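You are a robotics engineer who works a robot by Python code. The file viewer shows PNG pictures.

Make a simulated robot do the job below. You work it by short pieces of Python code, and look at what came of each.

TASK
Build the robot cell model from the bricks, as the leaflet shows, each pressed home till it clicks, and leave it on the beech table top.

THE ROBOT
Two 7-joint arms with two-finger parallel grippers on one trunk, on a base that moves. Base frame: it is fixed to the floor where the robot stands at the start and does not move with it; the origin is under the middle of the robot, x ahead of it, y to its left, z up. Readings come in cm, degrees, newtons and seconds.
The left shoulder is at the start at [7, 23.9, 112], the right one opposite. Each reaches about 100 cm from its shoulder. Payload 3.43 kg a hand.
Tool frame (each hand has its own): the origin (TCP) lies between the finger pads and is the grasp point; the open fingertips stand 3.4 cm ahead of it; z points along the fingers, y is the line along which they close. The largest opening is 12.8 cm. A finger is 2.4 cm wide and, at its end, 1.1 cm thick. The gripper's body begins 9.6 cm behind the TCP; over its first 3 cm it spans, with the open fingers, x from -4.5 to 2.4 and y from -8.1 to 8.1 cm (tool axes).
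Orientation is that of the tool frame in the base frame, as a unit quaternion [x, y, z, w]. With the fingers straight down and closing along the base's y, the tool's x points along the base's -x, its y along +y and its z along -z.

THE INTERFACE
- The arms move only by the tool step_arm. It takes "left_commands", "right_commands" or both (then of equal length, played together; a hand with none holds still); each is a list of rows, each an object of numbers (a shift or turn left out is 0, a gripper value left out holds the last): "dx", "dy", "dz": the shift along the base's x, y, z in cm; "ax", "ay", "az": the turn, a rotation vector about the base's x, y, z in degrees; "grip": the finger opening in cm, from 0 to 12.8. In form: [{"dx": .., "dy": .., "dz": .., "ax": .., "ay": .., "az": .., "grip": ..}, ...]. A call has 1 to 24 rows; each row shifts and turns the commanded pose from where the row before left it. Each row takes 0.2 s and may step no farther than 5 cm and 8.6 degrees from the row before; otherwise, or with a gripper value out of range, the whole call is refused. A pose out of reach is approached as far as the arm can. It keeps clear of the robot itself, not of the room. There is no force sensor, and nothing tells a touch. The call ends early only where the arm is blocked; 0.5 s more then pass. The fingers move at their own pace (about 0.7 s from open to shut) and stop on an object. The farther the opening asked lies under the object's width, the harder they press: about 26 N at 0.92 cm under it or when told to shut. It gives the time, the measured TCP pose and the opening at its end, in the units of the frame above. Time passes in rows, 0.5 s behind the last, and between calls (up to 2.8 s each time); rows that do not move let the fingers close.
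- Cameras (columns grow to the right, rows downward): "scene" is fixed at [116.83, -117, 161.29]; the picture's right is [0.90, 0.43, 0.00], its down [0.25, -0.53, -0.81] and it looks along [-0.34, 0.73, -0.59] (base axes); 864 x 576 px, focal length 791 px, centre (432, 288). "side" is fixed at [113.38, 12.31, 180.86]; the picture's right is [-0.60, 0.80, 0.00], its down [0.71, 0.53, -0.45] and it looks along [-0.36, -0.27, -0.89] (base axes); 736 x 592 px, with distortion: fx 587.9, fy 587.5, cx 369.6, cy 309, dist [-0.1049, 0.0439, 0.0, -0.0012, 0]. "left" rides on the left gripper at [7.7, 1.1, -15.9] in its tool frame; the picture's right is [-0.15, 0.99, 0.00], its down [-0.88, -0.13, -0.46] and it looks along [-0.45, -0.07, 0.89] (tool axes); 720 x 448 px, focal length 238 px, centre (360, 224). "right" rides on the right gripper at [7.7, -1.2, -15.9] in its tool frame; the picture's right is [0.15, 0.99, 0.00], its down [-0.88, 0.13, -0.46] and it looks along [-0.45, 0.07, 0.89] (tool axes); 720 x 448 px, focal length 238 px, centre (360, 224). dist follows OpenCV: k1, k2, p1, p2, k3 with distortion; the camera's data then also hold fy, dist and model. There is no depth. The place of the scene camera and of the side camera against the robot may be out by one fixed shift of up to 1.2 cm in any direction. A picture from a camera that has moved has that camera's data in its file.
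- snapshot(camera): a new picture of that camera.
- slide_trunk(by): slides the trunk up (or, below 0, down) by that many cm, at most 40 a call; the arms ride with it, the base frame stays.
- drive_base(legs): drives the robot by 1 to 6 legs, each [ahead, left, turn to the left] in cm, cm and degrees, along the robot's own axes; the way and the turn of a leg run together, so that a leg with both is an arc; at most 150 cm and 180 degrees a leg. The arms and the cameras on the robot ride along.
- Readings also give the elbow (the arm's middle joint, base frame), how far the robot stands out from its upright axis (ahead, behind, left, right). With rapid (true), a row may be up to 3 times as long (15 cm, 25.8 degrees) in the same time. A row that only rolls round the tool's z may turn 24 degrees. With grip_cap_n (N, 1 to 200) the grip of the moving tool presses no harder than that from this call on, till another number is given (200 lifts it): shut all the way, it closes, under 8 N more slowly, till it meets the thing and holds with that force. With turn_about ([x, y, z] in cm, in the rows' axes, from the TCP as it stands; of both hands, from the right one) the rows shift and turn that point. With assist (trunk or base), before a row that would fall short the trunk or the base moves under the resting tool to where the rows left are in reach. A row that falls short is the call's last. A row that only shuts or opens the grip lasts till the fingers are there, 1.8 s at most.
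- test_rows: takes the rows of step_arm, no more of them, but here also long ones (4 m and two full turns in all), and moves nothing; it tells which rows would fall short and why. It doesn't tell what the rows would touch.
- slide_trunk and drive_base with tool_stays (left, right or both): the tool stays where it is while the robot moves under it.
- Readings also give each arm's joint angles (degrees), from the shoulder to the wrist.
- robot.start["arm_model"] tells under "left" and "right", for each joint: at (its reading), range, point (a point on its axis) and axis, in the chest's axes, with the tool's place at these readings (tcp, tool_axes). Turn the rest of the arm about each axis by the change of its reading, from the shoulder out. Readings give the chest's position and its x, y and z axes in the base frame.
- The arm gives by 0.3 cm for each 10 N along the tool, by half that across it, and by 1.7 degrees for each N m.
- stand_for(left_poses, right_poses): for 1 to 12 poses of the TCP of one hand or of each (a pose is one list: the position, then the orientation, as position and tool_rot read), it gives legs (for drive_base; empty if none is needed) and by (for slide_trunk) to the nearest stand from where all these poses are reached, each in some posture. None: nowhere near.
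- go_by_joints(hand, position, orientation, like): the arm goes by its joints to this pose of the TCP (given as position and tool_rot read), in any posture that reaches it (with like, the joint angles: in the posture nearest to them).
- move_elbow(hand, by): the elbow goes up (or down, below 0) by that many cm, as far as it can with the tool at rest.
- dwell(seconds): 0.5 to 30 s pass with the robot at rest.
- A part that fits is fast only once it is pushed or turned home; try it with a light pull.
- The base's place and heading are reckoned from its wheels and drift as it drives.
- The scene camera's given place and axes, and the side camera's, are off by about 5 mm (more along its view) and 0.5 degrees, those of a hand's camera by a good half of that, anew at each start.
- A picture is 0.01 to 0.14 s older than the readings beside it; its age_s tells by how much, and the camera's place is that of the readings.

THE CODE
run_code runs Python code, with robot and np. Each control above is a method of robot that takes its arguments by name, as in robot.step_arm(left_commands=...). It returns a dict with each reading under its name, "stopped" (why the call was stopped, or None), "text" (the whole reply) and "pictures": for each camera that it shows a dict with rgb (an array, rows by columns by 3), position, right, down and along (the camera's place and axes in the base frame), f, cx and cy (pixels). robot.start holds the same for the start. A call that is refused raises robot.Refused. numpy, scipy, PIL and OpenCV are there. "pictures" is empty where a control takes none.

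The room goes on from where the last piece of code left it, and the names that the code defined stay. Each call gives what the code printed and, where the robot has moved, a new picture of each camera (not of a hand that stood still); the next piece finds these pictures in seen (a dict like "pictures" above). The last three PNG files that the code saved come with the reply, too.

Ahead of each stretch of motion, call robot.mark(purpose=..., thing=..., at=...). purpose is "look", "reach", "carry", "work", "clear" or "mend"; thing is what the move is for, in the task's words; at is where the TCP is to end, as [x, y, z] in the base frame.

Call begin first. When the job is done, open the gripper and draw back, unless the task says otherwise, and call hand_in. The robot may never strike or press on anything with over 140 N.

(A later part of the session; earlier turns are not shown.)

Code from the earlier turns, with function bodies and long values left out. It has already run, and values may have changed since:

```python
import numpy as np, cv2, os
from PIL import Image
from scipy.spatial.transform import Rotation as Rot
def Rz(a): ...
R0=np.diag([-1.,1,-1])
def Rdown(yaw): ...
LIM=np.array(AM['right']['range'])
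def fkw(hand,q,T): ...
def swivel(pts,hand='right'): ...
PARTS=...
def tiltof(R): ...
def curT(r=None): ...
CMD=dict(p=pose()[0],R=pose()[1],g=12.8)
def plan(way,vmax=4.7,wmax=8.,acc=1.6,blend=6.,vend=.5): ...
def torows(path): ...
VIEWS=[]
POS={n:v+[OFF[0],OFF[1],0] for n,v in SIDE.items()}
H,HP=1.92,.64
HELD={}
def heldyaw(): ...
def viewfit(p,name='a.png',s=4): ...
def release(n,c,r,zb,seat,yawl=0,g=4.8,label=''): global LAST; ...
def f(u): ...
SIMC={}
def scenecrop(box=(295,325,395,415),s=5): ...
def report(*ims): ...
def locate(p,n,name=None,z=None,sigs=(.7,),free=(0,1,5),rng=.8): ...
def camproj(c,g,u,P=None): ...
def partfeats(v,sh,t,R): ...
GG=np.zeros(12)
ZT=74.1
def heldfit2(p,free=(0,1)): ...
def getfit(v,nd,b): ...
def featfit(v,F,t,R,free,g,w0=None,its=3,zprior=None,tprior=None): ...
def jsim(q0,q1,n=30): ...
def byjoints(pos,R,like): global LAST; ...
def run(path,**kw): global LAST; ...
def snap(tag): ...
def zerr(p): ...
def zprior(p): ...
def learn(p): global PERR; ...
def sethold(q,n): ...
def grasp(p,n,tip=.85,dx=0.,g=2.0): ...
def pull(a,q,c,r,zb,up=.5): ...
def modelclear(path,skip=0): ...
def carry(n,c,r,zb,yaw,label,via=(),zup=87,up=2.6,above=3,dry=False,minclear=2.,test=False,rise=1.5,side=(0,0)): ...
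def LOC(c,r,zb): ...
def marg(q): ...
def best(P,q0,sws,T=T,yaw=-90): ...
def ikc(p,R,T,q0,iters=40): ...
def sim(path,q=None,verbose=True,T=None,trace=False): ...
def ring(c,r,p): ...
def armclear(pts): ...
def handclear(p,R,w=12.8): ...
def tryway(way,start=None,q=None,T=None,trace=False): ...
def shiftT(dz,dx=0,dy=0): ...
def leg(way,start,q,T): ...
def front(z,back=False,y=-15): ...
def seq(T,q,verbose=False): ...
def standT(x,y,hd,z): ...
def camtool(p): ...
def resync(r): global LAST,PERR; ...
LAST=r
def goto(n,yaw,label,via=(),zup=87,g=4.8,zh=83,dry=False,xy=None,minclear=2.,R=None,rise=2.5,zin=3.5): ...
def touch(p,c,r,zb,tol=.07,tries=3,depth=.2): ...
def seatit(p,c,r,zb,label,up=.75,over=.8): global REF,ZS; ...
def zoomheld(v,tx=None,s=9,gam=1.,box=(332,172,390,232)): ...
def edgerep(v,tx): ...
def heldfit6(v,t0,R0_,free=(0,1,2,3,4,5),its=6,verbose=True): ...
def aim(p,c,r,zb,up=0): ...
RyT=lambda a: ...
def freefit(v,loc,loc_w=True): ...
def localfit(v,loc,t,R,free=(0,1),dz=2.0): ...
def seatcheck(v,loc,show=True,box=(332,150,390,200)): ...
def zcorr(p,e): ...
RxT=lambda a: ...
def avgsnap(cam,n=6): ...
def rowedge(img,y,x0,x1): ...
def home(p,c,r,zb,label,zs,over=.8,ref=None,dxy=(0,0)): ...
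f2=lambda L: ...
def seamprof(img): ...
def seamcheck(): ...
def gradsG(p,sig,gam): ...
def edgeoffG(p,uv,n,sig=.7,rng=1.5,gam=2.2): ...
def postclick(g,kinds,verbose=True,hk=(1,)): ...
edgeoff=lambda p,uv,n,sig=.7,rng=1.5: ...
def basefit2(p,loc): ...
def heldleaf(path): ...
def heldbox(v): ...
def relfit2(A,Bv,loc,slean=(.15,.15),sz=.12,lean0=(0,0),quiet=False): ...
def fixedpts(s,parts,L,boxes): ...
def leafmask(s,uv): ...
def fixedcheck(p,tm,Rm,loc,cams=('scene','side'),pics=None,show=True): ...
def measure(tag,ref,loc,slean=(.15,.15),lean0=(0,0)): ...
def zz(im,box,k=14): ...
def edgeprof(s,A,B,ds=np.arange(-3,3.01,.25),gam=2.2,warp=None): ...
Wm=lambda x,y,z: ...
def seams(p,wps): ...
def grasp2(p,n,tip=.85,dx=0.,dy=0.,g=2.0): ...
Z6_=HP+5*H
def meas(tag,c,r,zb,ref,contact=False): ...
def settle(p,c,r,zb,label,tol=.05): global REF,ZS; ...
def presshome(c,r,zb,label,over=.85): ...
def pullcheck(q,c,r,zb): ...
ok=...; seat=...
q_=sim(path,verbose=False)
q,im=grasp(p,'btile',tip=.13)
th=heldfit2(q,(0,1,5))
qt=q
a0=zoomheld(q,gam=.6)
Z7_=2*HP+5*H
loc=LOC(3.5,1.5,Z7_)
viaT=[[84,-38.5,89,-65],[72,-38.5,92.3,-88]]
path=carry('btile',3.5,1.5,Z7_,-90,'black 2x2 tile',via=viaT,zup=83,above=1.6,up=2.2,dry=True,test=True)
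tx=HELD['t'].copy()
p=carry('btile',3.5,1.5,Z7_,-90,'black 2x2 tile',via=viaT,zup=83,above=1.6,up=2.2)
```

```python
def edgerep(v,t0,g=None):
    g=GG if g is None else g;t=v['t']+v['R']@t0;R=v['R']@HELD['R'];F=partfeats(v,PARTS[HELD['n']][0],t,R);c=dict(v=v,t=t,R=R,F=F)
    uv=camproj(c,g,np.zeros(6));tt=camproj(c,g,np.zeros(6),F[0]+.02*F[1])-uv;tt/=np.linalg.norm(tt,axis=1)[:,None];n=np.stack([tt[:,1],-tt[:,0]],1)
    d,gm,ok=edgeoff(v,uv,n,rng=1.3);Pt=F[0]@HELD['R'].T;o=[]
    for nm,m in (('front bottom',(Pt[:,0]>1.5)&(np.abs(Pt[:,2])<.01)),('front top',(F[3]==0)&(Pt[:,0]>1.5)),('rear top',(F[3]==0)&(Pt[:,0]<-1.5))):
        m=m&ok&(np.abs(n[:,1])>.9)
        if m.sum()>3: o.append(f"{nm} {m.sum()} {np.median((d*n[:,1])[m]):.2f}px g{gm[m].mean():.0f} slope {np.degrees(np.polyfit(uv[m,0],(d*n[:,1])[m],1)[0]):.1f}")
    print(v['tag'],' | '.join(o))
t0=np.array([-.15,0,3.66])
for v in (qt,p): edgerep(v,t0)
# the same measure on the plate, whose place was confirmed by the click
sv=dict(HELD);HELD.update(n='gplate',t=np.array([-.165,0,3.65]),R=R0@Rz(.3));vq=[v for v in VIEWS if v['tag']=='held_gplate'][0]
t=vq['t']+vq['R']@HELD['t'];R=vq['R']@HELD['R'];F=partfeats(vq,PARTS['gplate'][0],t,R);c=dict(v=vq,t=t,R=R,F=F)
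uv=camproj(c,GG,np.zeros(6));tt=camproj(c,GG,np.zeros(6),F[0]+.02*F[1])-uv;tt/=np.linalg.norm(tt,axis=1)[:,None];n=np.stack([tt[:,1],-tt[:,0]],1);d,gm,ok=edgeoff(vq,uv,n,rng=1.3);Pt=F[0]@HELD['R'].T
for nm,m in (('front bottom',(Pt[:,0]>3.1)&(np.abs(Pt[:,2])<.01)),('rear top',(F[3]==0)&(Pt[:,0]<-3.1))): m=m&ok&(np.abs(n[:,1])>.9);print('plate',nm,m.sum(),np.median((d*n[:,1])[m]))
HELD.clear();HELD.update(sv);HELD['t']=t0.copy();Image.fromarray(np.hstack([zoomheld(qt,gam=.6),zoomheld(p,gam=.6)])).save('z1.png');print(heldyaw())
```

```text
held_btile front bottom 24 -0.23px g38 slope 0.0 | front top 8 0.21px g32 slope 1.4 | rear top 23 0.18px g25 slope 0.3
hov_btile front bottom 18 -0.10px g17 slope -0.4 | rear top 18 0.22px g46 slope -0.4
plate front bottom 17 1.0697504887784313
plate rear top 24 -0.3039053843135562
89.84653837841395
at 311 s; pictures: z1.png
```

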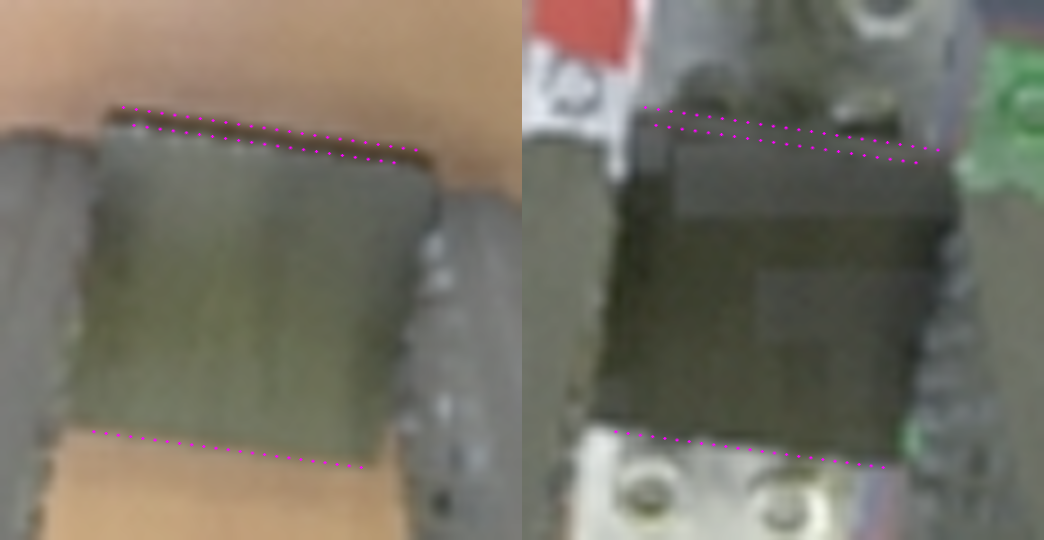

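```python
HELD['t']=np.array([-.16,0,3.66]);HELD['L']=RxT(.6);p.pop('d');p.pop('fit3')
p=settle(p,3.5,1.5,Z7_,'black 2x2 tile');edgerep(p,HELD['t']);viewfit(p,s=5)
```

```text
model [ 65.29 -37.8   74.17] 89.41 lean [ 0.91 -0.58] rms 0.39 | part against seat [-0.05 -0.15  2.16] yaw off 0.15
t312.2 pos [ 63.86 -36.21  89.13] err [-0.01 -0.18 -0.09] yaw -90.2 w 3.09 q [  27  107  -92  130 -130   33   -1] sw 60
   low cam-cmd [-0.04 -0.15 -0.03] tilt [ 0.35 -0.19]
     fit [ 0.09 -0.03  0.66] tracked [ 0.1  -0.04  0.63] -> [ 0.1  -0.04] gap 0.64 yaw 0.15 lean [ 0.9  -0.56] z 73.95
t312.6 pos [ 63.69 -36.21  89.11] err [-0.11 -0.21 -0.06] yaw -90.8 w 3.09 q [  27  107  -92  130 -130   33   -1] sw 60
   low cam-cmd [ 0.09 -0.14  0.11] tilt [ 0.34 -0.27]
     fit [ 0.03 -0.03  0.62] tracked [ 0.03 -0.03  0.62] -> [ 0.03 -0.03] gap 0.62 yaw -0.28 lean [ 0.89 -0.64] z 74.09
t313.6 pos [ 63.67 -35.96  89.  ] err [-0.11  0.02  0.24] yaw -90.8 w 3.09 q [  27  107  -92  130 -130   33    0] sw 60
   touch cam-cmd [ 0.13 -0.08  0.2 ] tilt [ 0.4  -0.16]
     fit [-0.04  0.1   0.34] tracked [-0.04  0.1   0.36] -> [-0.04  0.11] gap 0.35 yaw -0.35 lean [ 0.85 -0.63] z 74.04
t315.0 pos [ 63.77 -36.24  88.79] err [-0.04 -0.18  0.03] yaw -90.8 w 3.09 q [  27  107  -92  130 -130   33   -1] sw 60
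   touch cam-cmd [ 0.11 -0.13  0.19] tilt [ 0.41 -0.24]
     fit [ 0.02 -0.01  0.34] tracked [ 0.02 -0.01  0.34] -> [ 0.02 -0.  ] gap 0.34 yaw -0.37 lean [ 0.88 -0.58] z 74.03
touch front bottom 16 -0.30px g19 slope 0.3 | front top 14 0.22px g14 slope -2.0 | rear top 19 0.28px g39 slope -0.9
at 315 s; pictures: scene, right, side, a.png
```

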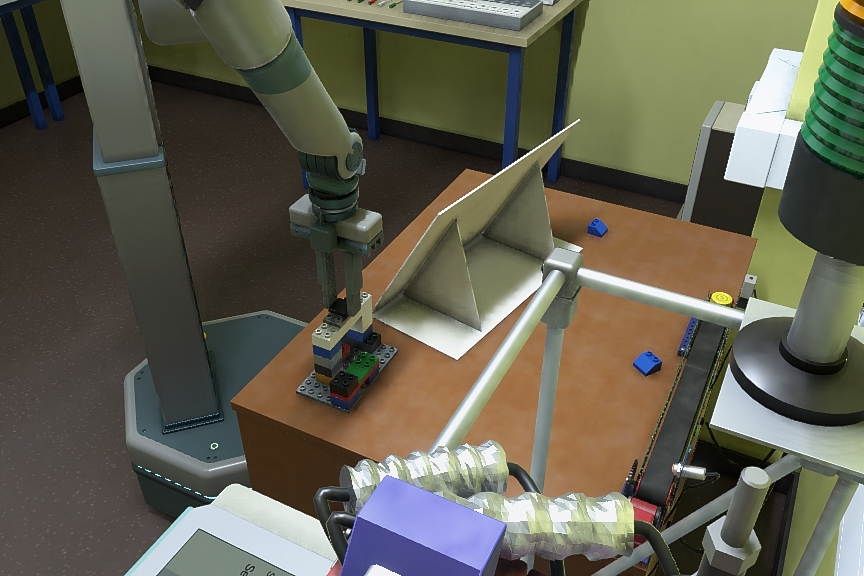

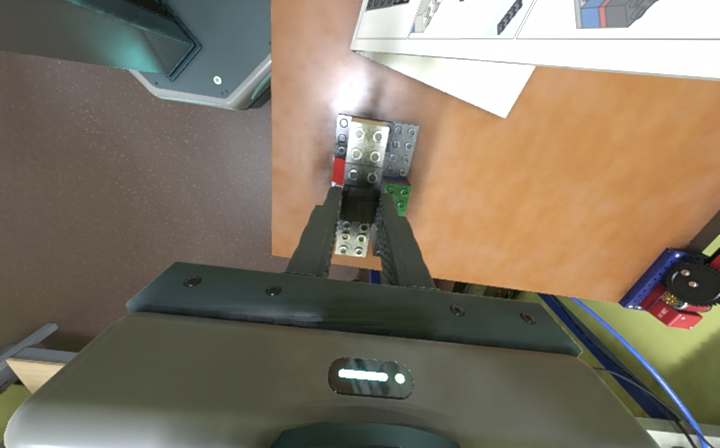

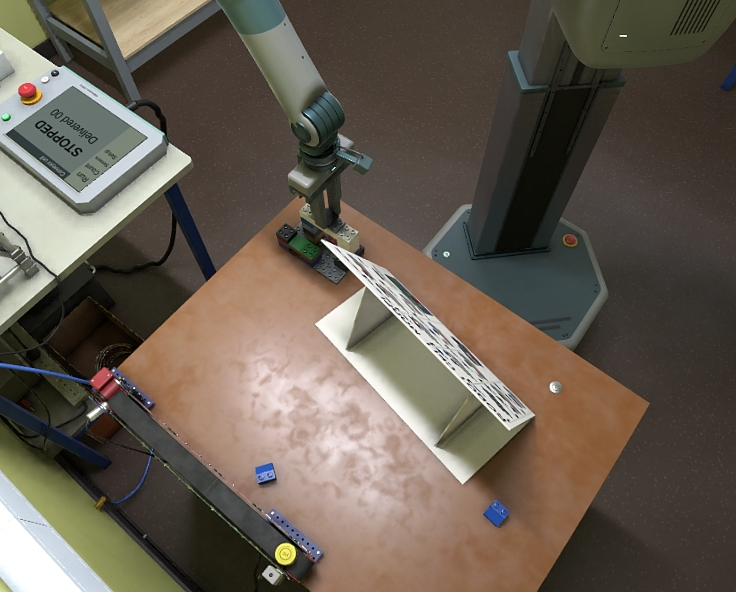

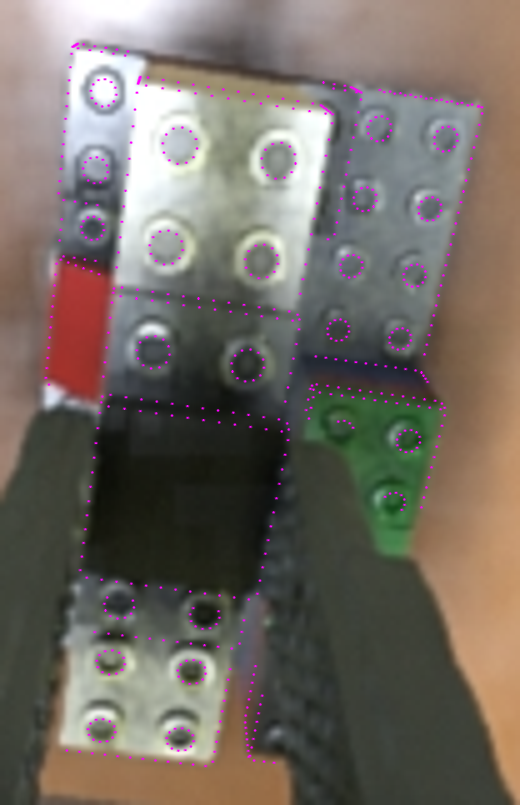

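```python
q=presshome(3.5,1.5,Z7_,'black 2x2 tile',over=.8);edgerep(q,HELD['t']);ok=False
if q['gap']<.1 and q['slip']<.1: seat,ok=pullcheck(q,3.5,1.5,Z7_)
print(ok);report(scenecrop((295,280,395,380),5))
```

```text
t316.0 pos [ 63.72 -36.19  88.48] err [-0.09 -0.13  0.72] yaw -90.5 w 3.09 q [  27  106  -93  129 -131   32    0] sw 61
   press cam-cmd [ 0.06 -0.12  0.86] tilt [ 0.17 -0.42]
     fit [-0.01  0.   -0.08] tracked [-0.01  0.   -0.07] -> [-0.01  0.  ] gap -0.08 yaw -0.07 lean [ 0.51 -0.86] z 74.13
   in hand [-0.19 39.87  3.54] moved [-0.03 39.87 -0.12] nan
press front bottom 15 -0.32px g30 slope -0.3 | front top 10 0.25px g15 slope 0.3 | rear top 15 -0.15px g17 slope 1.0
False
at 316 s; pictures: scene, right, side, a.png
```

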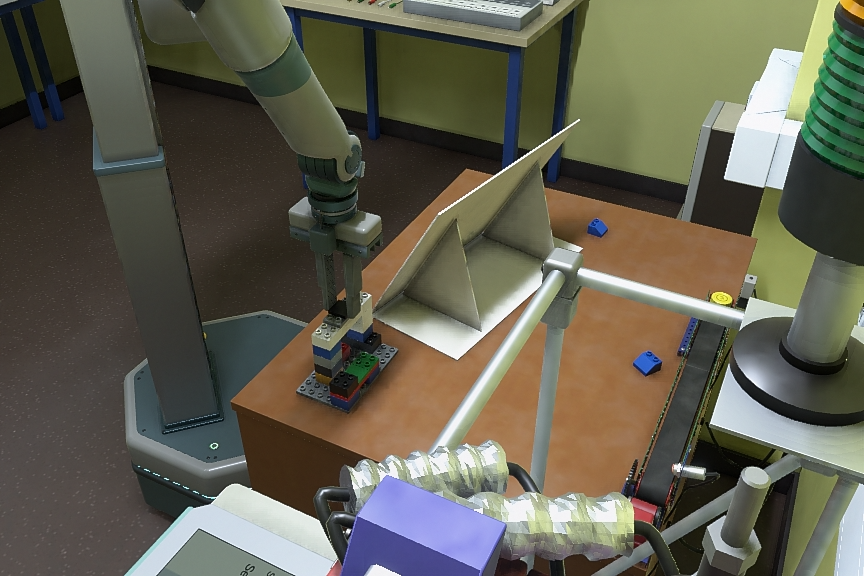

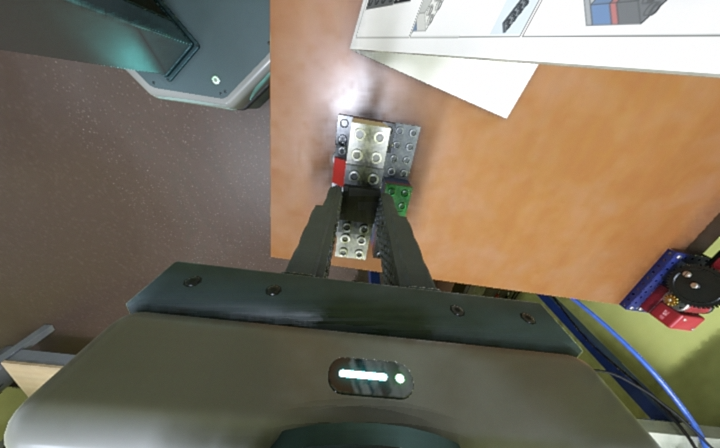

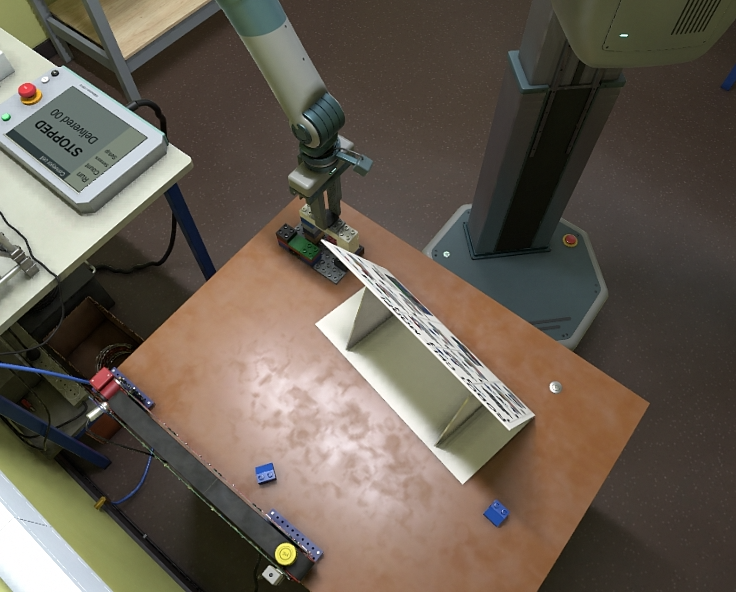

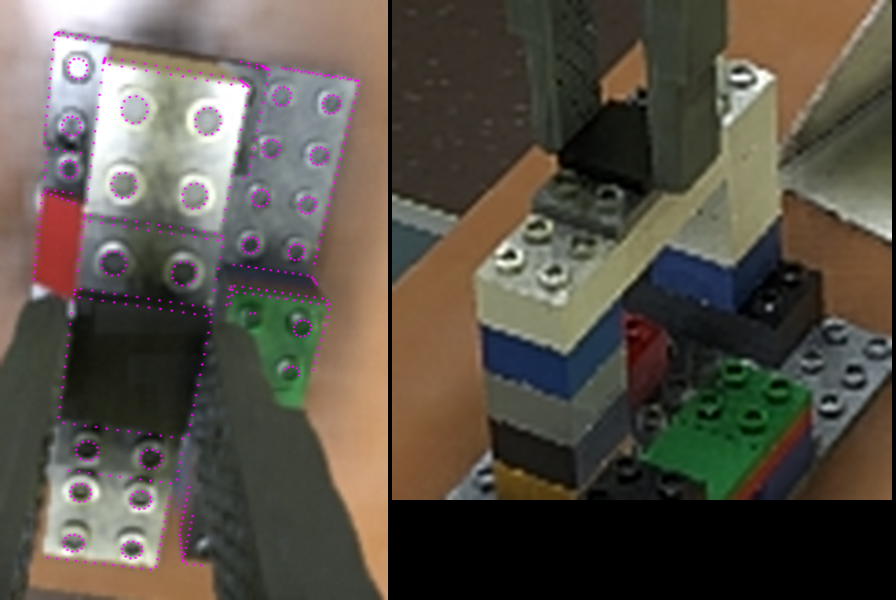

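```python
seat,ok=pullcheck(q,3.5,1.5,Z7_);edgerep(VIEWS[-1],HELD['t']);print(ok);report(scenecrop((285,280,405,415),4))
```

```text
t316.9 pos [ 63.66 -36.26  88.94] err [-0.15 -0.2  -0.07] yaw -90.3 w 3.09 q [  26  107  -92  130 -130   33   -1] sw 60
   pull cam-cmd [ 0.09 -0.1   0.19] tilt [ 0.45 -0.22]
     hand rose 0.52 model rose 0.57 gap -0.08 HOLDS
pull front bottom 15 -0.34px g30 slope -0.4 | front top 12 0.29px g15 slope 0.0 | rear top 14 -0.08px g16 slope 0.4
True
at 317 s; pictures: scene, right, side, a.png
```

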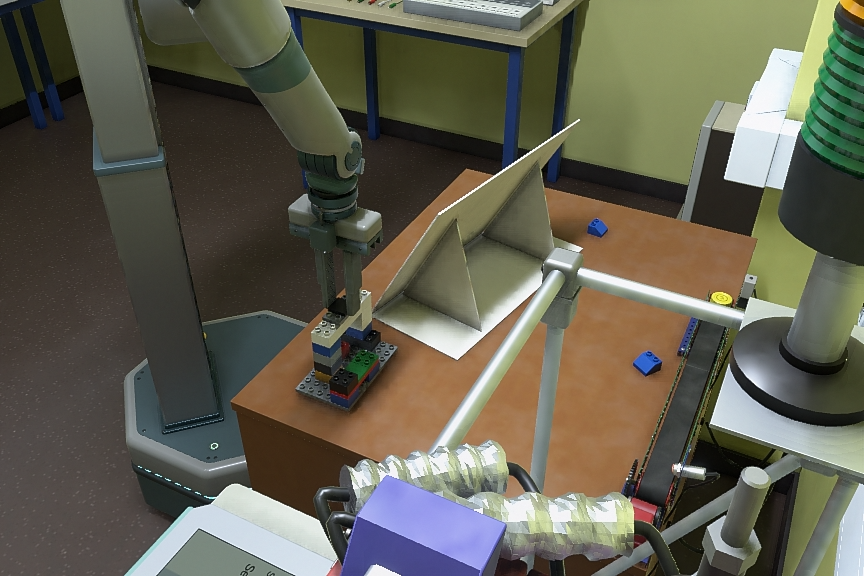

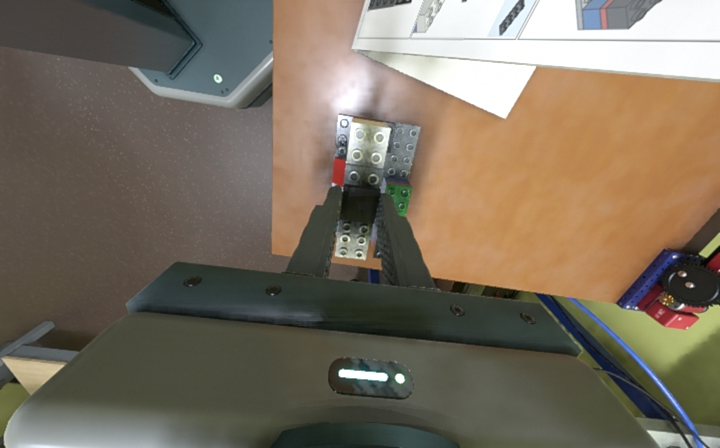

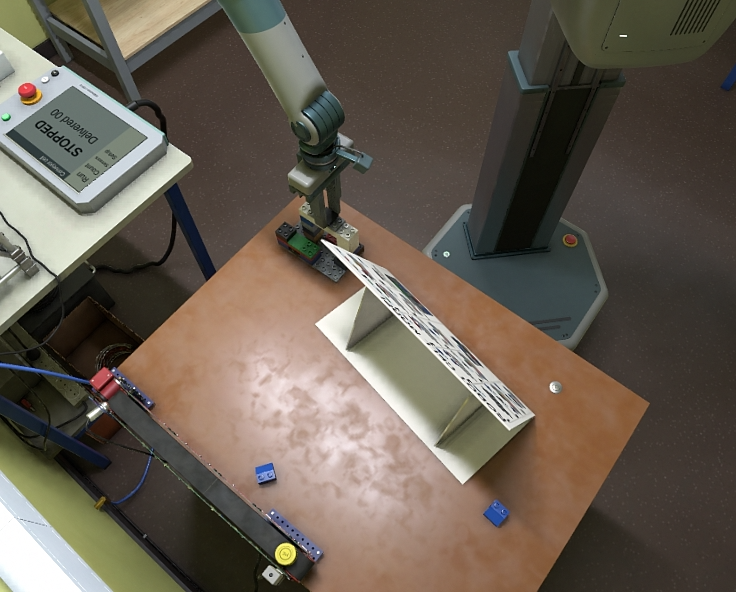

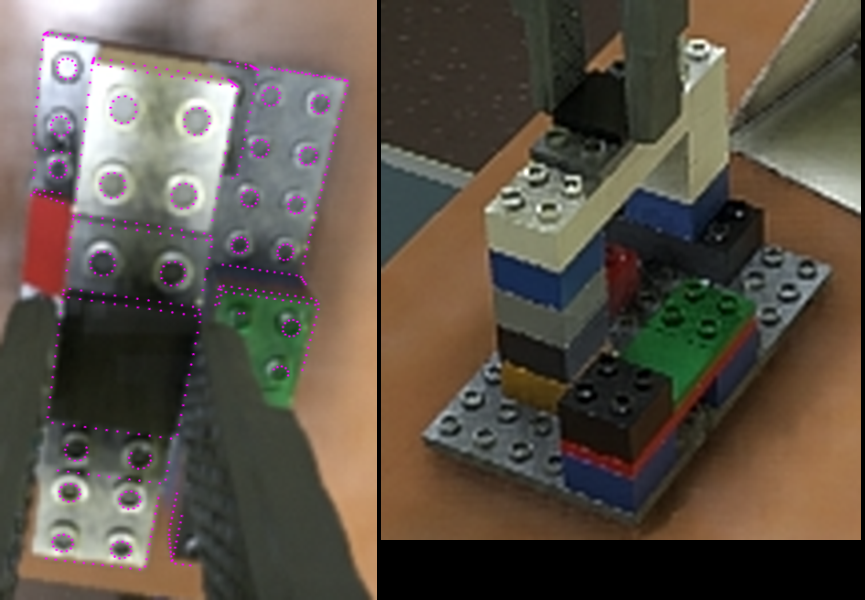

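```python
release('btile',3.5,1.5,Z7_,seat,yawl=0,label='black 2x2 tile')
print(LAST['robot x, y, heading'],LAST['chest position'],POS['bs1'],POS['bs2'],POS['base'])
def standT2(dx,dy,dz): c,R=curT();return (c+[dx,dy,dz],R)
def simway(way,start,q,T):
    sv=dict(CMD);CMD.update(p=np.array(start[0],float),R=start[1],g=start[2]);path=plan(way,wmax=8.4);CMD.update(sv)
    M=np.full(7,99.);pl=(np.array(start[0],float),start[1]);E=0;worst={}
    for p_,R_,g_ in path:
        rv=Rot.from_matrix(R_@pl[1].T).as_rotvec()
        for f_ in(.5,1): q,e=ikc(pl[0]+(p_-pl[0])*f_,Rot.from_rotvec(rv*f_).as_matrix()@pl[1],T,q)
        pl=(p_,R_);E=max(E,e);cl={**armclear(fkw('right',q,T)[2]),**handclear(p_,R_,w=4.8)}
        for k,v in cl.items(): worst[k]=min(worst.get(k,99),v)
        M=np.minimum(M,np.minimum(q-LIM[:,0],LIM[:,1]-q))
    k=min(worst,key=worst.get);return q,(path[-1][0],path[-1][1],4.8),f"{k}{worst[k]:.1f} j{M.argmin()+1}:{M.min():.0f}"+(f" ERR{E:.1f}" if E>.15 else '')
LE,RE=np.array([63.7,-31.4]),np.array([63.6,-41.0])
def trial2(dx,dy,dz,lean,verbose=False):
    q=np.array(LAST['right_joint angles'],float);P0_=np.r_[CMD['p'][:2],91.5];R_=Rdown(-90)
    for f_ in np.linspace(0,1,8): T=standT2(dx*f_,dy*f_,dz*f_);q,e=ikc(P0_,R_,T,q)
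    cur=(P0_,R_,4.8);out=[];L=RyT(-lean);b1=POS['bs1'];b2=POS['bs2'];R1=Rdown(b1[2]);R2=Rdown(b2[2]-180)@L;RL=Rdown(-90)@L;t2=np.r_[b2[:2],ZT+.5]-3.31*R2[:,2];tl=np.r_[LE,ZT+Z6_+.5]-3.31*RL[:,2]
    legs=[('bs1',[([74,-40,91.5],None,None),([88,-39,89],None,None),([*b1[:2],85],R1,None),([*b1[:2],77.9],None,None)]),
          ('>R',[([*b1[:2],84],R1,None),([88,-40,89],None,None),([72,-41,92],Rdown(-90),None),([*RE,92],None,None),([*RE,88.2],None,None)]),
          ('bs2',[([*RE,92],Rdown(-90),None),([84,-42,91],None,None),([97,-25,89],None,None),([98,8,88],R2,None),(t2+[1.5,0,7],None,None),(t2+[0,0,4],None,None),(t2,None,None)]),
          ('>L',[(t2+[0,0,3],R2,None),([97,12,87],None,None),([97,-25,89],None,None),([84,-43,91.5],None,None),([67,-42,93],RL,None),(tl+[0,0,4],None,None),(tl,None,None)])]
    for nm,way in legs:
        q,cur,s=simway(way,cur,q,T);out.append(nm+' '+s)
        if verbose: print(nm,s,np.round(q).astype(int),fkw('right',q,T)[2][3])
    return out
print(tiltof(Rdown(-187)@RyT(-12)),tiltof(Rdown(-90)@RyT(-12)))
for dx,dy,dz in ((7,4.8,0),(7,4.8,5),(7,11,0),(7,11,5),(7,17,3)):
    for lean in (0,10):
        print(dx,dy,dz,lean,trial2(dx,dy,dz,lean))
```

```text
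released btile 4.81 None
[12.93, -7.64, 44.3] [13.38, -7.45, 133.62] [ 108.22  -16.   -125.68] [89.83 20.52 -7.12] [ 65.34 -37.77  89.2 ]
[11.82 -1.45] [-0.   11.91]
7 4.8 0 0 ['bs1 cam6.3 j4:10', '>R cam6.7 j1:11', 'bs2 up-3.0 j1:13', '>L up-2.5 j1:0']
7 4.8 0 10 ['bs1 cam6.3 j4:10', '>R cam6.7 j1:11', 'bs2 up-2.7 j1:13', '>L up-2.0 j4:2']
7 4.8 5 0 ['bs1 cam6.3 j5:13', '>R cam6.7 j5:3', 'bs2 fore-0.8 j5:6', '>L fore0.4 j5:7']
7 4.8 5 10 ['bs1 cam6.3 j5:13', '>R cam6.7 j5:3', 'bs2 fore1.6 j5:6', '>L up2.3 j4:7']
7 11 0 0 ['bs1 cam6.3 j1:0 ERR9.3', '>R cam6.7 j1:0 ERR8.3', 'bs2 body1.4 j1:0 ERR12.3', '>L body2.8 j1:0 ERR10.8']
7 11 0 10 ['bs1 cam6.3 j1:0 ERR9.3', '>R cam6.7 j1:0 ERR8.3', 'bs2 body4.0 j1:0 ERR12.5', '>L body2.6 j1:0 ERR11.1']
7 11 5 0 ['bs1 cam6.3 j1:0 ERR12.6', '>R cam6.7 j1:0 ERR11.6', 'bs2 body1.4 j1:0 ERR17.2', '>L body2.8 j1:0 ERR15.7']
7 11 5 10 ['bs1 cam6.3 j1:0 ERR12.6', '>R cam6.7 j1:0 ERR11.6', 'bs2 body4.0 j1:0 ERR17.1', '>L body2.6 j1:0 ERR15.6']
7 17 3 0 ['bs1 cam6.3 j1:0 ERR10.4', '>R cam6.7 j1:0 ERR9.5', 'bs2 body1.4 j1:0 ERR14.3', '>L body2.8 j1:0 ERR12.8']
7 17 3 10 ['bs1 cam6.3 j1:0 ERR10.4', '>R cam6.7 j1:0 ERR9.5', 'bs2 body4.0 j1:0 ERR14.5', '>L body2.6 j1:0 ERR13.1']
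at 318 s; pictures: scene, right, side
```

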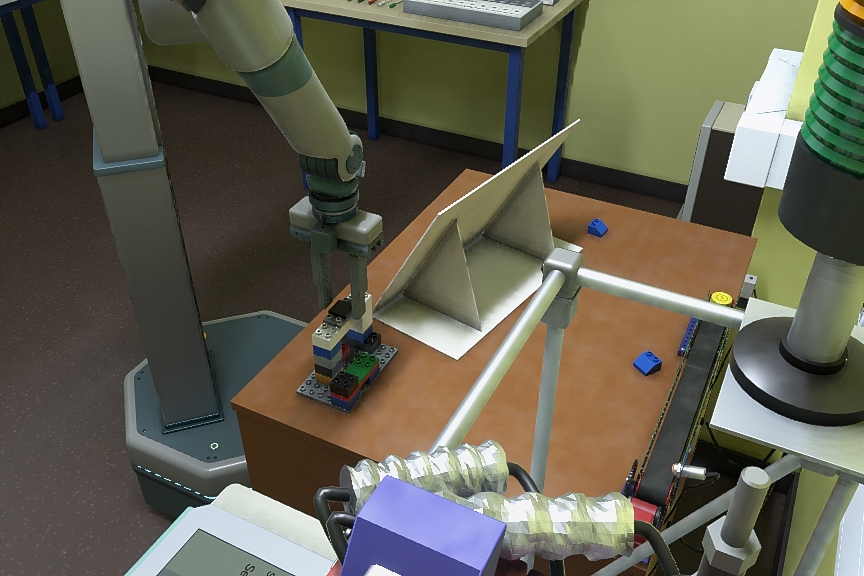

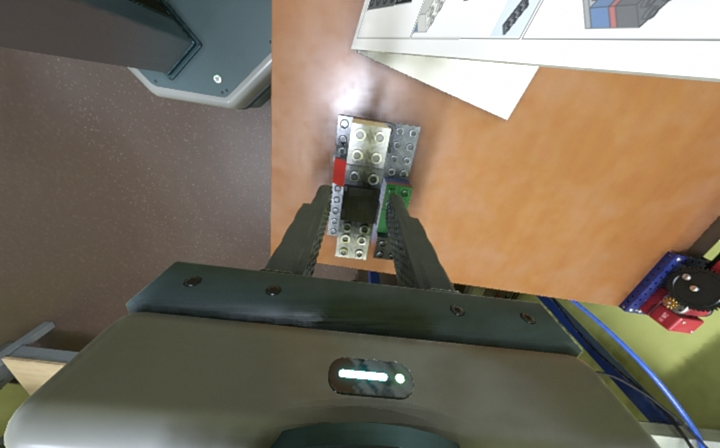

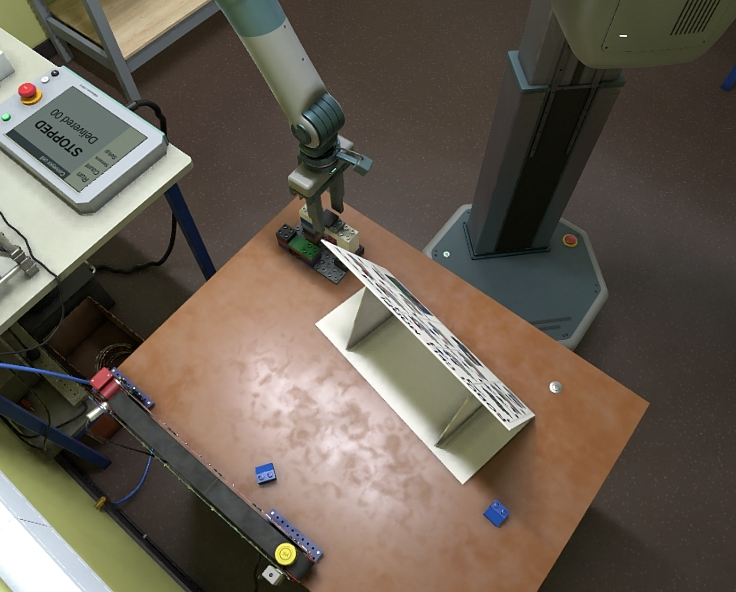

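```python
def nullsweep(p_,R_,T,q0):
    q0,e=ikc(p_,R_,T,q0,iters=80)
    if e>.1: return []
    out=[q0]
    for sg in(1,-1):
        q=q0.copy();dprev=None
        for k in range(60):
            pp,RR,pts,axs=fkw('right',q,T);J=np.vstack([np.cross(axs,pp-pts).T,30*axs.T]);nv=np.linalg.svd(J)[2][-1]
            nv=nv*(np.sign(nv@dprev) if dprev is not None else sg*np.sign(nv[2]));dprev=nv;q2=q+4*nv
            if (q2<LIM[:,0]).any() or (q2>LIM[:,1]).any(): break
            q,e=ikc(p_,R_,T,q2)
            if e>.1: break
            out.append(q.copy())
    return out
b2=POS['bs2'];b1=POS['bs1']
for dx,dy,dz in ((0,0,-4),(4,3,0),(7,4.8,0),(7,4.8,4),(7,4.8,7),(7,10,4),(7,10,8)):
    T=standT2(dx,dy,dz)
    for lean in (0,10,16):
        R2=Rdown(b2[2]-180)@RyT(-lean);t2=np.r_[b2[:2],ZT+.5]-3.31*R2[:,2];S_=nullsweep(t2,R2,T,[64,29,-83,55,-105,72,80])
        row=sorted((round(swivel(fkw('right',q,T)[2])),round(min(armclear(fkw('right',q,T)[2]).values()),1),round(fkw('right',q,T)[2][3][2])) for q in S_)
        pick=[min(row,key=lambda r:abs(r[0]-s)) for s in(-10,0,10,20,35,50)] if row else None
        print((dx,dy,dz),lean,'j4',round(S_[0][3]) if S_ else None,'hand',round(min(handclear(t2,R2,4.8).values()),1),pick)
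```

```text
(0, 0, -4) 0 j4 41 hand 3.5 [(-9, np.float64(-0.4), 112), (-1, np.float64(-0.0), 114), (9, np.float64(0.4), 115), (20, np.float64(0.9), 117), (35, np.float64(1.5), 119), (50, np.float64(1.9), 121)]
(0, 0, -4) 10 j4 None hand 6.0 None
(0, 0, -4) 16 j4 None hand 7.7 None
(4, 3, 0) 0 j4 55 hand 3.5 [(-9, np.float64(0.1), 113), (1, np.float64(0.7), 116), (11, np.float64(1.3), 118), (21, np.float64(1.7), 120), (34, np.float64(2.2), 122), (51, np.float64(2.8), 125)]
(4, 3, 0) 10 j4 39 hand 6.0 [(-10, np.float64(2.2), 114), (0, np.float64(2.8), 115), (11, np.float64(3.2), 117), (19, np.float64(3.5), 118), (34, np.float64(4.0), 120), (49, np.float64(4.4), 122)]
(4, 3, 0) 16 j4 18 hand 7.7 [(-10, np.float64(2.6), 115), (1, np.float64(3.0), 115), (9, np.float64(3.3), 115), (20, np.float64(3.5), 116), (34, np.float64(3.8), 116), (50, np.float64(4.0), 117)]
(7, 4.8, 0) 0 j4 66 hand 3.5 [(-10, np.float64(0.4), 112), (-1, np.float64(1.0), 115), (9, np.float64(1.6), 118), (19, np.float64(2.1), 120), (34, np.float64(2.7), 124), (50, np.float64(3.2), 127)]
(7, 4.8, 0) 10 j4 54 hand 6.0 [(-11, np.float64(2.8), 113), (-1, np.float64(3.6), 115), (9, np.float64(4.1), 117), (19, np.float64(4.6), 119), (36, np.float64(5.1), 123), (50, np.float64(5.4), 125)]
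(7, 4.8, 0) 16 j4 44 hand 7.7 [(-10, np.float64(3.1), 113), (0, np.float64(4.8), 115), (10, np.float64(5.4), 117), (21, np.float64(5.8), 118), (35, np.float64(6.2), 121), (50, np.float64(6.5), 122)]
(7, 4.8, 4) 0 j4 59 hand 3.5 [(-10, np.float64(0.5), 115), (0, np.float64(1.1), 117), (10, np.float64(1.7), 119), (20, np.float64(2.2), 122), (35, np.float64(2.7), 125), (49, np.float64(3.1), 127)]
(7, 4.8, 4) 10 j4 45 hand 6.0 [(-11, np.float64(2.9), 115), (-1, np.float64(3.5), 117), (10, np.float64(4.0), 119), (20, np.float64(4.4), 120), (35, np.float64(4.9), 123), (49, np.float64(5.2), 125)]
(7, 4.8, 4) 16 j4 32 hand 7.7 [(-11, np.float64(3.9), 116), (0, np.float64(4.5), 117), (11, np.float64(4.9), 118), (21, np.float64(5.3), 119), (34, np.float64(5.6), 120), (49, np.float64(5.9), 122)]
(7, 4.8, 7) 0 j4 53 hand 3.5 [(-11, np.float64(0.7), 116), (0, np.float64(1.2), 118), (10, np.float64(1.7), 120), (20, np.float64(2.2), 122), (36, np.float64(2.7), 125), (50, np.float64(3.1), 127)]
(7, 4.8, 7) 10 j4 37 hand 6.0 [(-9, np.float64(3.0), 117), (-1, np.float64(3.4), 118), (10, np.float64(3.8), 120), (20, np.float64(4.2), 121), (35, np.float64(4.6), 123), (50, np.float64(5.0), 124)]
(7, 4.8, 7) 16 j4 11 hand 7.7 [(-9, np.float64(3.4), 118), (-1, np.float64(3.6), 118), (11, np.float64(3.8), 118), (19, np.float64(4.0), 118), (34, np.float64(4.2), 118), (51, np.float64(4.3), 118)]
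(7, 10, 4) 0 j4 67 hand 3.5 [(-9, np.float64(0.5), 114), (0, np.float64(1.2), 117), (10, np.float64(1.8), 119), (19, np.float64(2.3), 122), (34, np.float64(2.9), 125), (50, np.float64(3.4), 129)]
(7, 10, 4) 10 j4 56 hand 6.0 [(-10, np.float64(3.1), 115), (0, np.float64(3.7), 117), (10, np.float64(4.3), 119), (19, np.float64(4.7), 121), (36, np.float64(5.3), 124), (50, np.float64(5.7), 126)]
(7, 10, 4) 16 j4 46 hand 7.7 [(-9, np.float64(4.0), 115), (1, np.float64(5.0), 117), (11, np.float64(5.5), 119), (21, np.float64(6.0), 120), (35, np.float64(6.5), 122), (49, np.float64(6.9), 124)]
(7, 10, 8) 0 j4 60 hand 3.5 [(-9, np.float64(0.7), 117), (1, np.float64(1.4), 119), (11, np.float64(1.9), 121), (20, np.float64(2.4), 123), (35, np.float64(2.9), 126), (50, np.float64(3.3), 129)]
(7, 10, 8) 10 j4 46 hand 6.0 [(-10, np.float64(3.0), 117), (0, np.float64(3.6), 119), (10, np.float64(4.2), 120), (20, np.float64(4.6), 122), (35, np.float64(5.1), 124), (49, np.float64(5.5), 126)]
(7, 10, 8) 16 j4 33 hand 7.7 [(-10, np.float64(4.1), 117), (0, np.float64(4.6), 119), (11, np.float64(5.1), 120), (19, np.float64(5.4), 121), (34, np.float64(5.9), 122), (49, np.float64(6.3), 123)]
at 318 s; pictures: none, as the robot has not moved
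```

```python
def elbowmove(q,p_,R_,T,dz):
    if not dz: return q
    z0=fkw('right',q,T)[2][3][2]
    for k in range(80):
        pp,RR,pts,axs=fkw('right',q,T);J=np.vstack([np.cross(axs,pp-pts).T,30*axs.T]);nv=np.linalg.svd(J)[2][-1]
        gz=fkw('right',q+.5*nv,T)[2][3][2]-pts[3][2]
        if abs(pts[3][2]-z0)>=abs(dz) or abs(gz)<.005: break
        q2=q+2*nv*np.sign(gz*dz)
        if (q2<LIM[:,0]).any() or (q2>LIM[:,1]).any(): break
        q,e=ikc(p_,R_,T,q2)
    return q
def trial3(dx,dy,dz,lean,order,e0=0,e1=0,verbose=False):
    q=np.array(LAST['right_joint angles'],float);P0_=np.r_[CMD['p'][:2],91.5];R_=Rdown(-90)
    for f_ in np.linspace(0,1,8): T=standT2(dx*f_,dy*f_,dz*f_);q,e=ikc(P0_,R_,T,q)
    q=elbowmove(q,P0_,R_,T,e0)
    if verbose: print(np.round(q),fkw('right',q,T)[2][3])
    cur=(P0_,R_,4.8);out=[];L=RyT(-lean);R1=Rdown(b1[2]);R2=Rdown(b2[2]-180)@L;RL=Rdown(-90)@L;t2=np.r_[b2[:2],ZT+.5]-3.31*R2[:,2];tl=np.r_[LE,ZT+Z6_+.5]-3.31*RL[:,2]
    up=lambda:([([*cur[0][:2],92],cur[1],None)] if cur[0][2]<91 else [])
    for nm in order:
        way={'bs1':lambda:up()+[([72,-39,91.5],None,None),([88,-38,89],None,None),([*b1[:2],85],R1,None),([*b1[:2],77.9],None,None)],
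          '>R':lambda:[([*b1[:2],84],R1,None),([88,-39,89],None,None),([72,-40,92],Rdown(-90),None),([*RE,92],None,None),([*RE,88.2],None,None)],
          'h2':lambda:up()+[([84,-41,91],None,None),([96,-25,89],None,None),([98,8,88],R2,None),(t2+[1.5,0,7],None,None),(t2+[0,0,4.5],None,None)],
          'bs2':lambda:[(t2,None,None)],
          '>L':lambda:[(t2+[0,0,3],R2,None),([97,12,87],None,None),([97,-25,89],None,None),([84,-42,91.5],None,None),([68,-40,93],RL,None),(tl+[0,0,4],None,None),(tl,None,None)]}[nm]()
        if nm=='bs2': q=elbowmove(q,cur[0],cur[1],T,e1)
        q,cur,s=simway(way,cur,q,T);out.append(nm+' '+s)
        if verbose: print(nm,s,np.round(q).astype(int),fkw('right',q,T)[2][3],round(swivel(fkw('right',q,T)[2])))
    return out
OA=('h2','bs2','>L','bs1','>R');OB=('bs1','>R','h2','bs2','>L')
for st_ in ((7,2,3),(7,4.8,4),(6,3,3)):
    for e0 in (0,-3):
        for od in (OA,OB): print(st_,e0,trial3(*st_,10,od,e0))
trial3(7,4.8,4,10,OA,0,0,True)
```

```text
(7, 2, 3) 0 ['h2 body3.7 j4:10', 'bs2 fore2.4 j6:37', '>L body2.6 j4:3', 'bs1 body3.2 j4:4', '>R cam6.6 j5:9']
(7, 2, 3) 0 ['bs1 cam5.8 j4:10', '>R cam6.6 j5:7', 'h2 body3.7 j5:9', 'bs2 up1.8 j6:34', '>L up2.5 j4:3']
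(7, 2, 3) -3 ['h2 body3.7 j4:10', 'bs2 fore4.0 j4:39', '>L body2.6 j4:3', 'bs1 body3.2 j4:4', '>R cam6.6 j3:9']
(7, 2, 3) -3 ['bs1 cam5.8 j4:10', '>R cam6.6 j3:11', 'h2 body3.7 j3:15', 'bs2 fore3.9 j4:39', '>L body2.6 j4:3']
(7, 4.8, 4) 0 ['h2 body3.7 j4:14', 'bs2 fore2.4 j6:37', '>L body2.6 j4:6', 'bs1 body3.2 j4:7', '>R cam6.6 j5:8']
(7, 4.8, 4) 0 ['bs1 cam5.8 j4:14', '>R cam6.6 j5:5', 'h2 up2.9 j5:8', 'bs2 up0.8 j6:31', '>L up1.5 j4:6']
(7, 4.8, 4) -3 ['h2 body3.7 j4:14', 'bs2 fore4.3 j4:43', '>L body2.6 j4:6', 'bs1 body3.2 j4:7', '>R cam6.6 j3:7']
(7, 4.8, 4) -3 ['bs1 cam5.8 j4:14', '>R cam6.6 j3:9', 'h2 body3.7 j3:12', 'bs2 fore4.2 j4:43', '>L body2.6 j4:6']
(6, 3, 3) 0 ['h2 body3.7 j4:12', 'bs2 fore2.2 j6:37', '>L body2.6 j4:5', 'bs1 body3.2 j4:6', '>R cam6.6 j5:12']
(6, 3, 3) 0 ['bs1 cam5.8 j4:12', '>R cam6.6 j5:10', 'h2 up3.7 j5:12', 'bs2 fore1.5 j6:33', '>L up2.3 j4:5']
(6, 3, 3) -3 ['h2 body3.7 j4:12', 'bs2 fore3.7 j4:37', '>L body2.6 j4:5', 'bs1 body3.2 j4:6', '>R cam6.6 j3:11']
(6, 3, 3) -3 ['bs1 cam5.8 j4:12', '>R cam6.6 j3:13', 'h2 body3.7 j3:17', 'bs2 fore3.6 j4:37', '>L body2.6 j4:5']
[  34.  109. -112.  132. -153.   29.   13.] [ 65.6  -49.8  145.94]
h2 body3.7 j4:14 [  52   31  -63   55 -110   79   69] [ 77.55  -7.69 115.3 ] -19
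bs2 fore2.4 j6:37 [  51   27  -63   45 -110   75   63] [ 75.99  -5.4  113.78] -19
>L body2.6 j4:6 [  23   95  -96  135 -150   52   21] [ 71.22 -46.28 137.89] 65
bs1 body3.2 j4:7 [ 45  50 -64  29 -95  62 -37] [ 79.12 -21.73 117.74] 4
>R cam6.6 j5:8 [  44  108 -126  124 -156   22   11] [ 64.22 -51.11 144.07] 79
at 318 s; pictures: none, as the robot has not moved
```

```python
pA=snap('before_drive');basefit2(pA,loc);bA=POS['base'].copy()
robot.mark(purpose='reach',thing='first blue slope',at=[89.8,20.5,78.])
r=robot.slide_trunk(by=3.5);LAST=r;print(r['stopped'],r['right_position'],r['right_joint angles'])
r=robot.drive_base(legs=[[7.6,-1.5,0]],tool_stays='right');resync(r);print(r['stopped'],r['robot x, y, heading'],r['chest position'],r['right_position'],r['right_joint angles'],r['right_elbow'])
pB=snap('after_drive');basefit2(pB,loc);print(POS['base'],POS['base']-bA);viewfit(pB)
for e0 in (0,-2,-4): print(e0,trial3(0,0,0,10,OA,e0))
```

```text
before_drive cam-cmd [ 0.05 -0.08  0.13] tilt [ 0.57 -0.3 ]
None [63.88, -36.17, 92.01] [28.3, 106.8, -93.3, 129.6, -129.5, 33.5, -1.8]
None [19.5, -3.53, 43.8] [20.01, -3.32, 136.84] [63.87, -36.22, 91.98] [33.0, 110.6, -109.7, 133.7, -149.3, 29.1, 10.1] [64.46, -50.58, 146.46]
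   after_drive cam-cmd [ 0.06 -0.05  0.11] tilt [ 0.45 -0.28]
[ 65.4  -37.72  89.53] [ 0.13  0.07 -0.07]
0 ['h2 body3.7 j4:13', 'bs2 fore2.4 j6:37', '>L body2.6 j4:5', 'bs1 body3.2 j4:6', '>R cam6.6 j5:11']
-2 ['h2 body3.7 j4:13', 'bs2 fore3.8 j4:42', '>L body2.6 j4:5', 'bs1 body3.2 j4:6', '>R cam6.6 j3:12']
-4 ['h2 body3.7 j4:13', 'bs2 fore4.3 j3:40', '>L body2.6 j4:5', 'bs1 body3.2 j4:6', '>R cam6.6 j3:8']
at 321 s; pictures: scene, right, left, side, a.png
```

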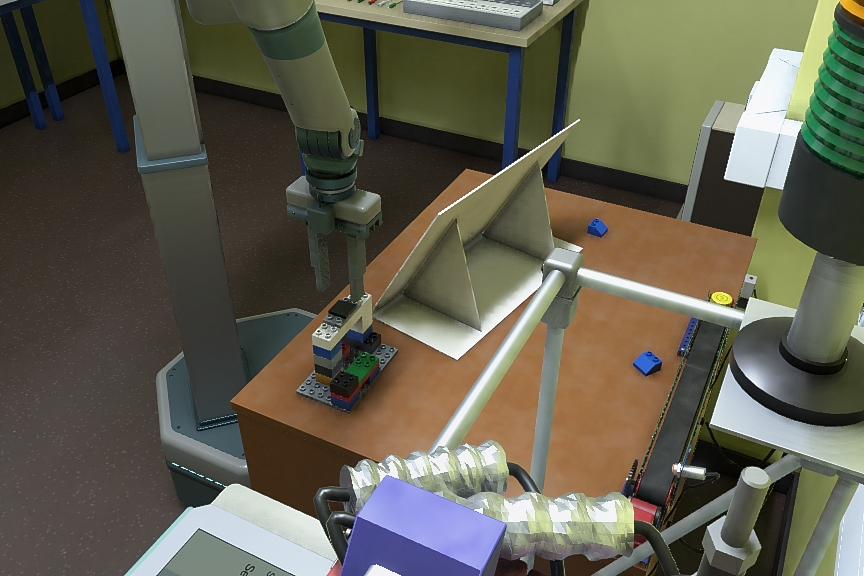

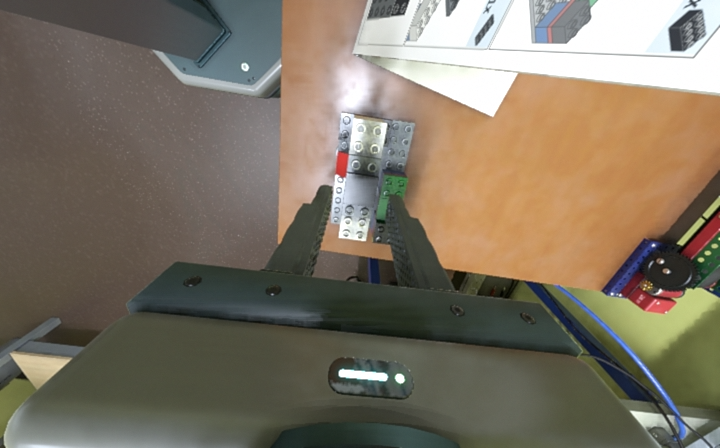

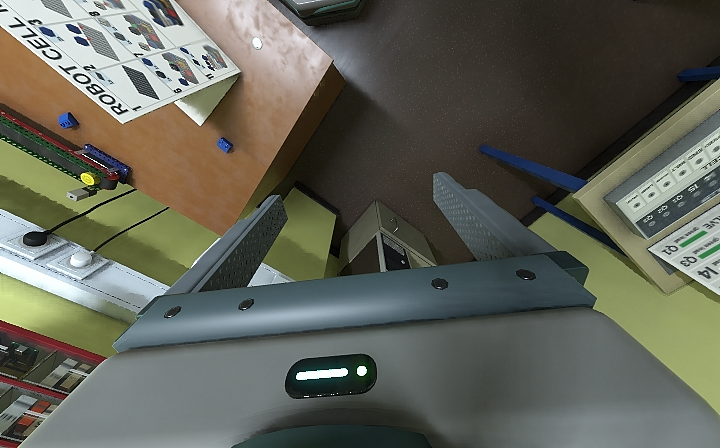

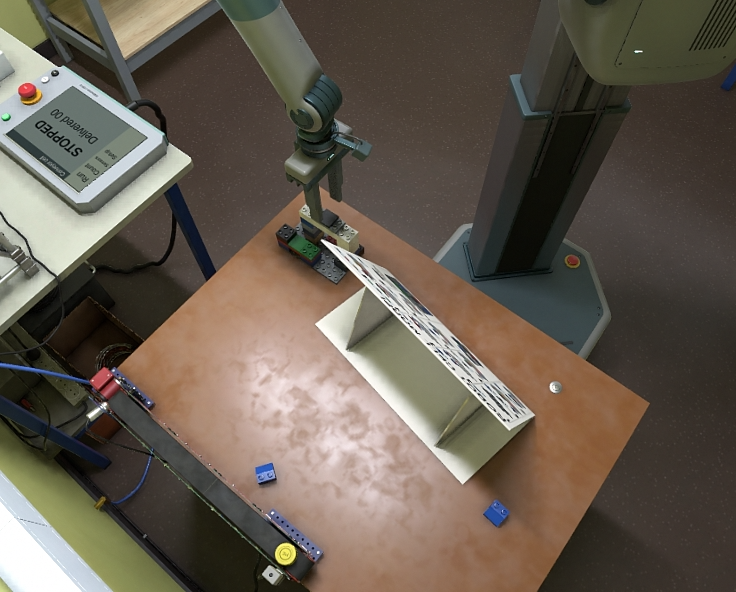

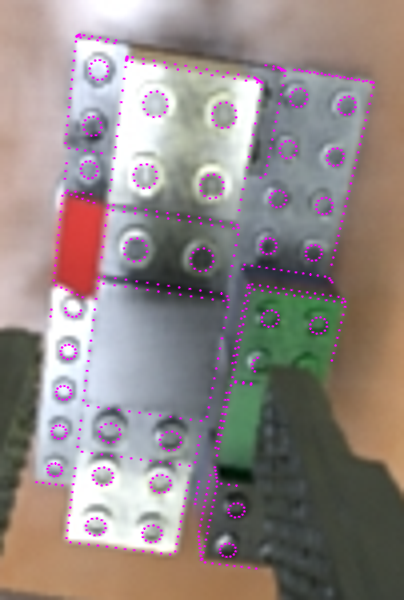

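```python
LN=RyT(-10);R2=Rdown(b2[2]-180)@LN;t2=np.r_[b2[:2],ZT+.5]-3.31*R2[:,2]
way=[([72,-39,91.8],None,None),([85,-41,91],None,None),([96,-25,89],None,None),([98,8,88],R2,None),(t2+[1.7,0,7.3],None,None),(t2-4.8*R2[:,2],None,None)]
path=plan(way,wmax=8.4);sim(path);print(modelclear(path),max((p_+R_@[10,0,-19.5])[0] for p_,R_,_ in path));tr_=robot.test_rows(right_commands=torows(path[::-2][::-1]))['text'];print(tr_)
assert min(SIMC.values())>3 and 'every row' in tr_
robot.mark(purpose='reach',thing='first blue slope',at=[float(x) for x in t2]);run(path);p=snap('h_bs2');im=locate(p,'bs2');Image.fromarray(im).save('a.png');print(LAST['right_elbow'])
sim([(t2-k*R2[:,2],R2,4.8) for k in (3,1.5,0)])
```

```text
rows 22 clear {'up': 5.6, 'fore': 6.0, 'fing': 9.4, 'body': 4.2, 'cam': 6.7, 'fl': 6.7} margin 13 j 4 end q [  54   30  -63   52 -109   80   67] sw -19 err 0.01
3.0 110.77125761460609
every row is in reach
t326.3 pos [91.29 20.49 82.71] err [0.06 0.14 0.12] yaw 172.9 w 4.81 q [  53   31  -62   55 -109   80   68] sw -19
   h_bs2 cam-cmd [ 0.08 -0.03  0.21] tilt [ 9.8  -1.64]
bs2 at [89.68 20.71 -7.57] moved [-0.16  0.18 -0.45] scores [10.1, 10.1, 10.1]
[77.61, -8.31, 115.33]
rows 3 clear {'up': 2.5, 'fore': 2.4, 'fing': 10.1, 'body': 5.0, 'cam': 10.4, 'fl': 6.7} margin 37 j 6 end q [  51   27  -63   45 -110   76   64] sw -19 err 0.01
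at 326 s; pictures: scene, right, side, a.png
```

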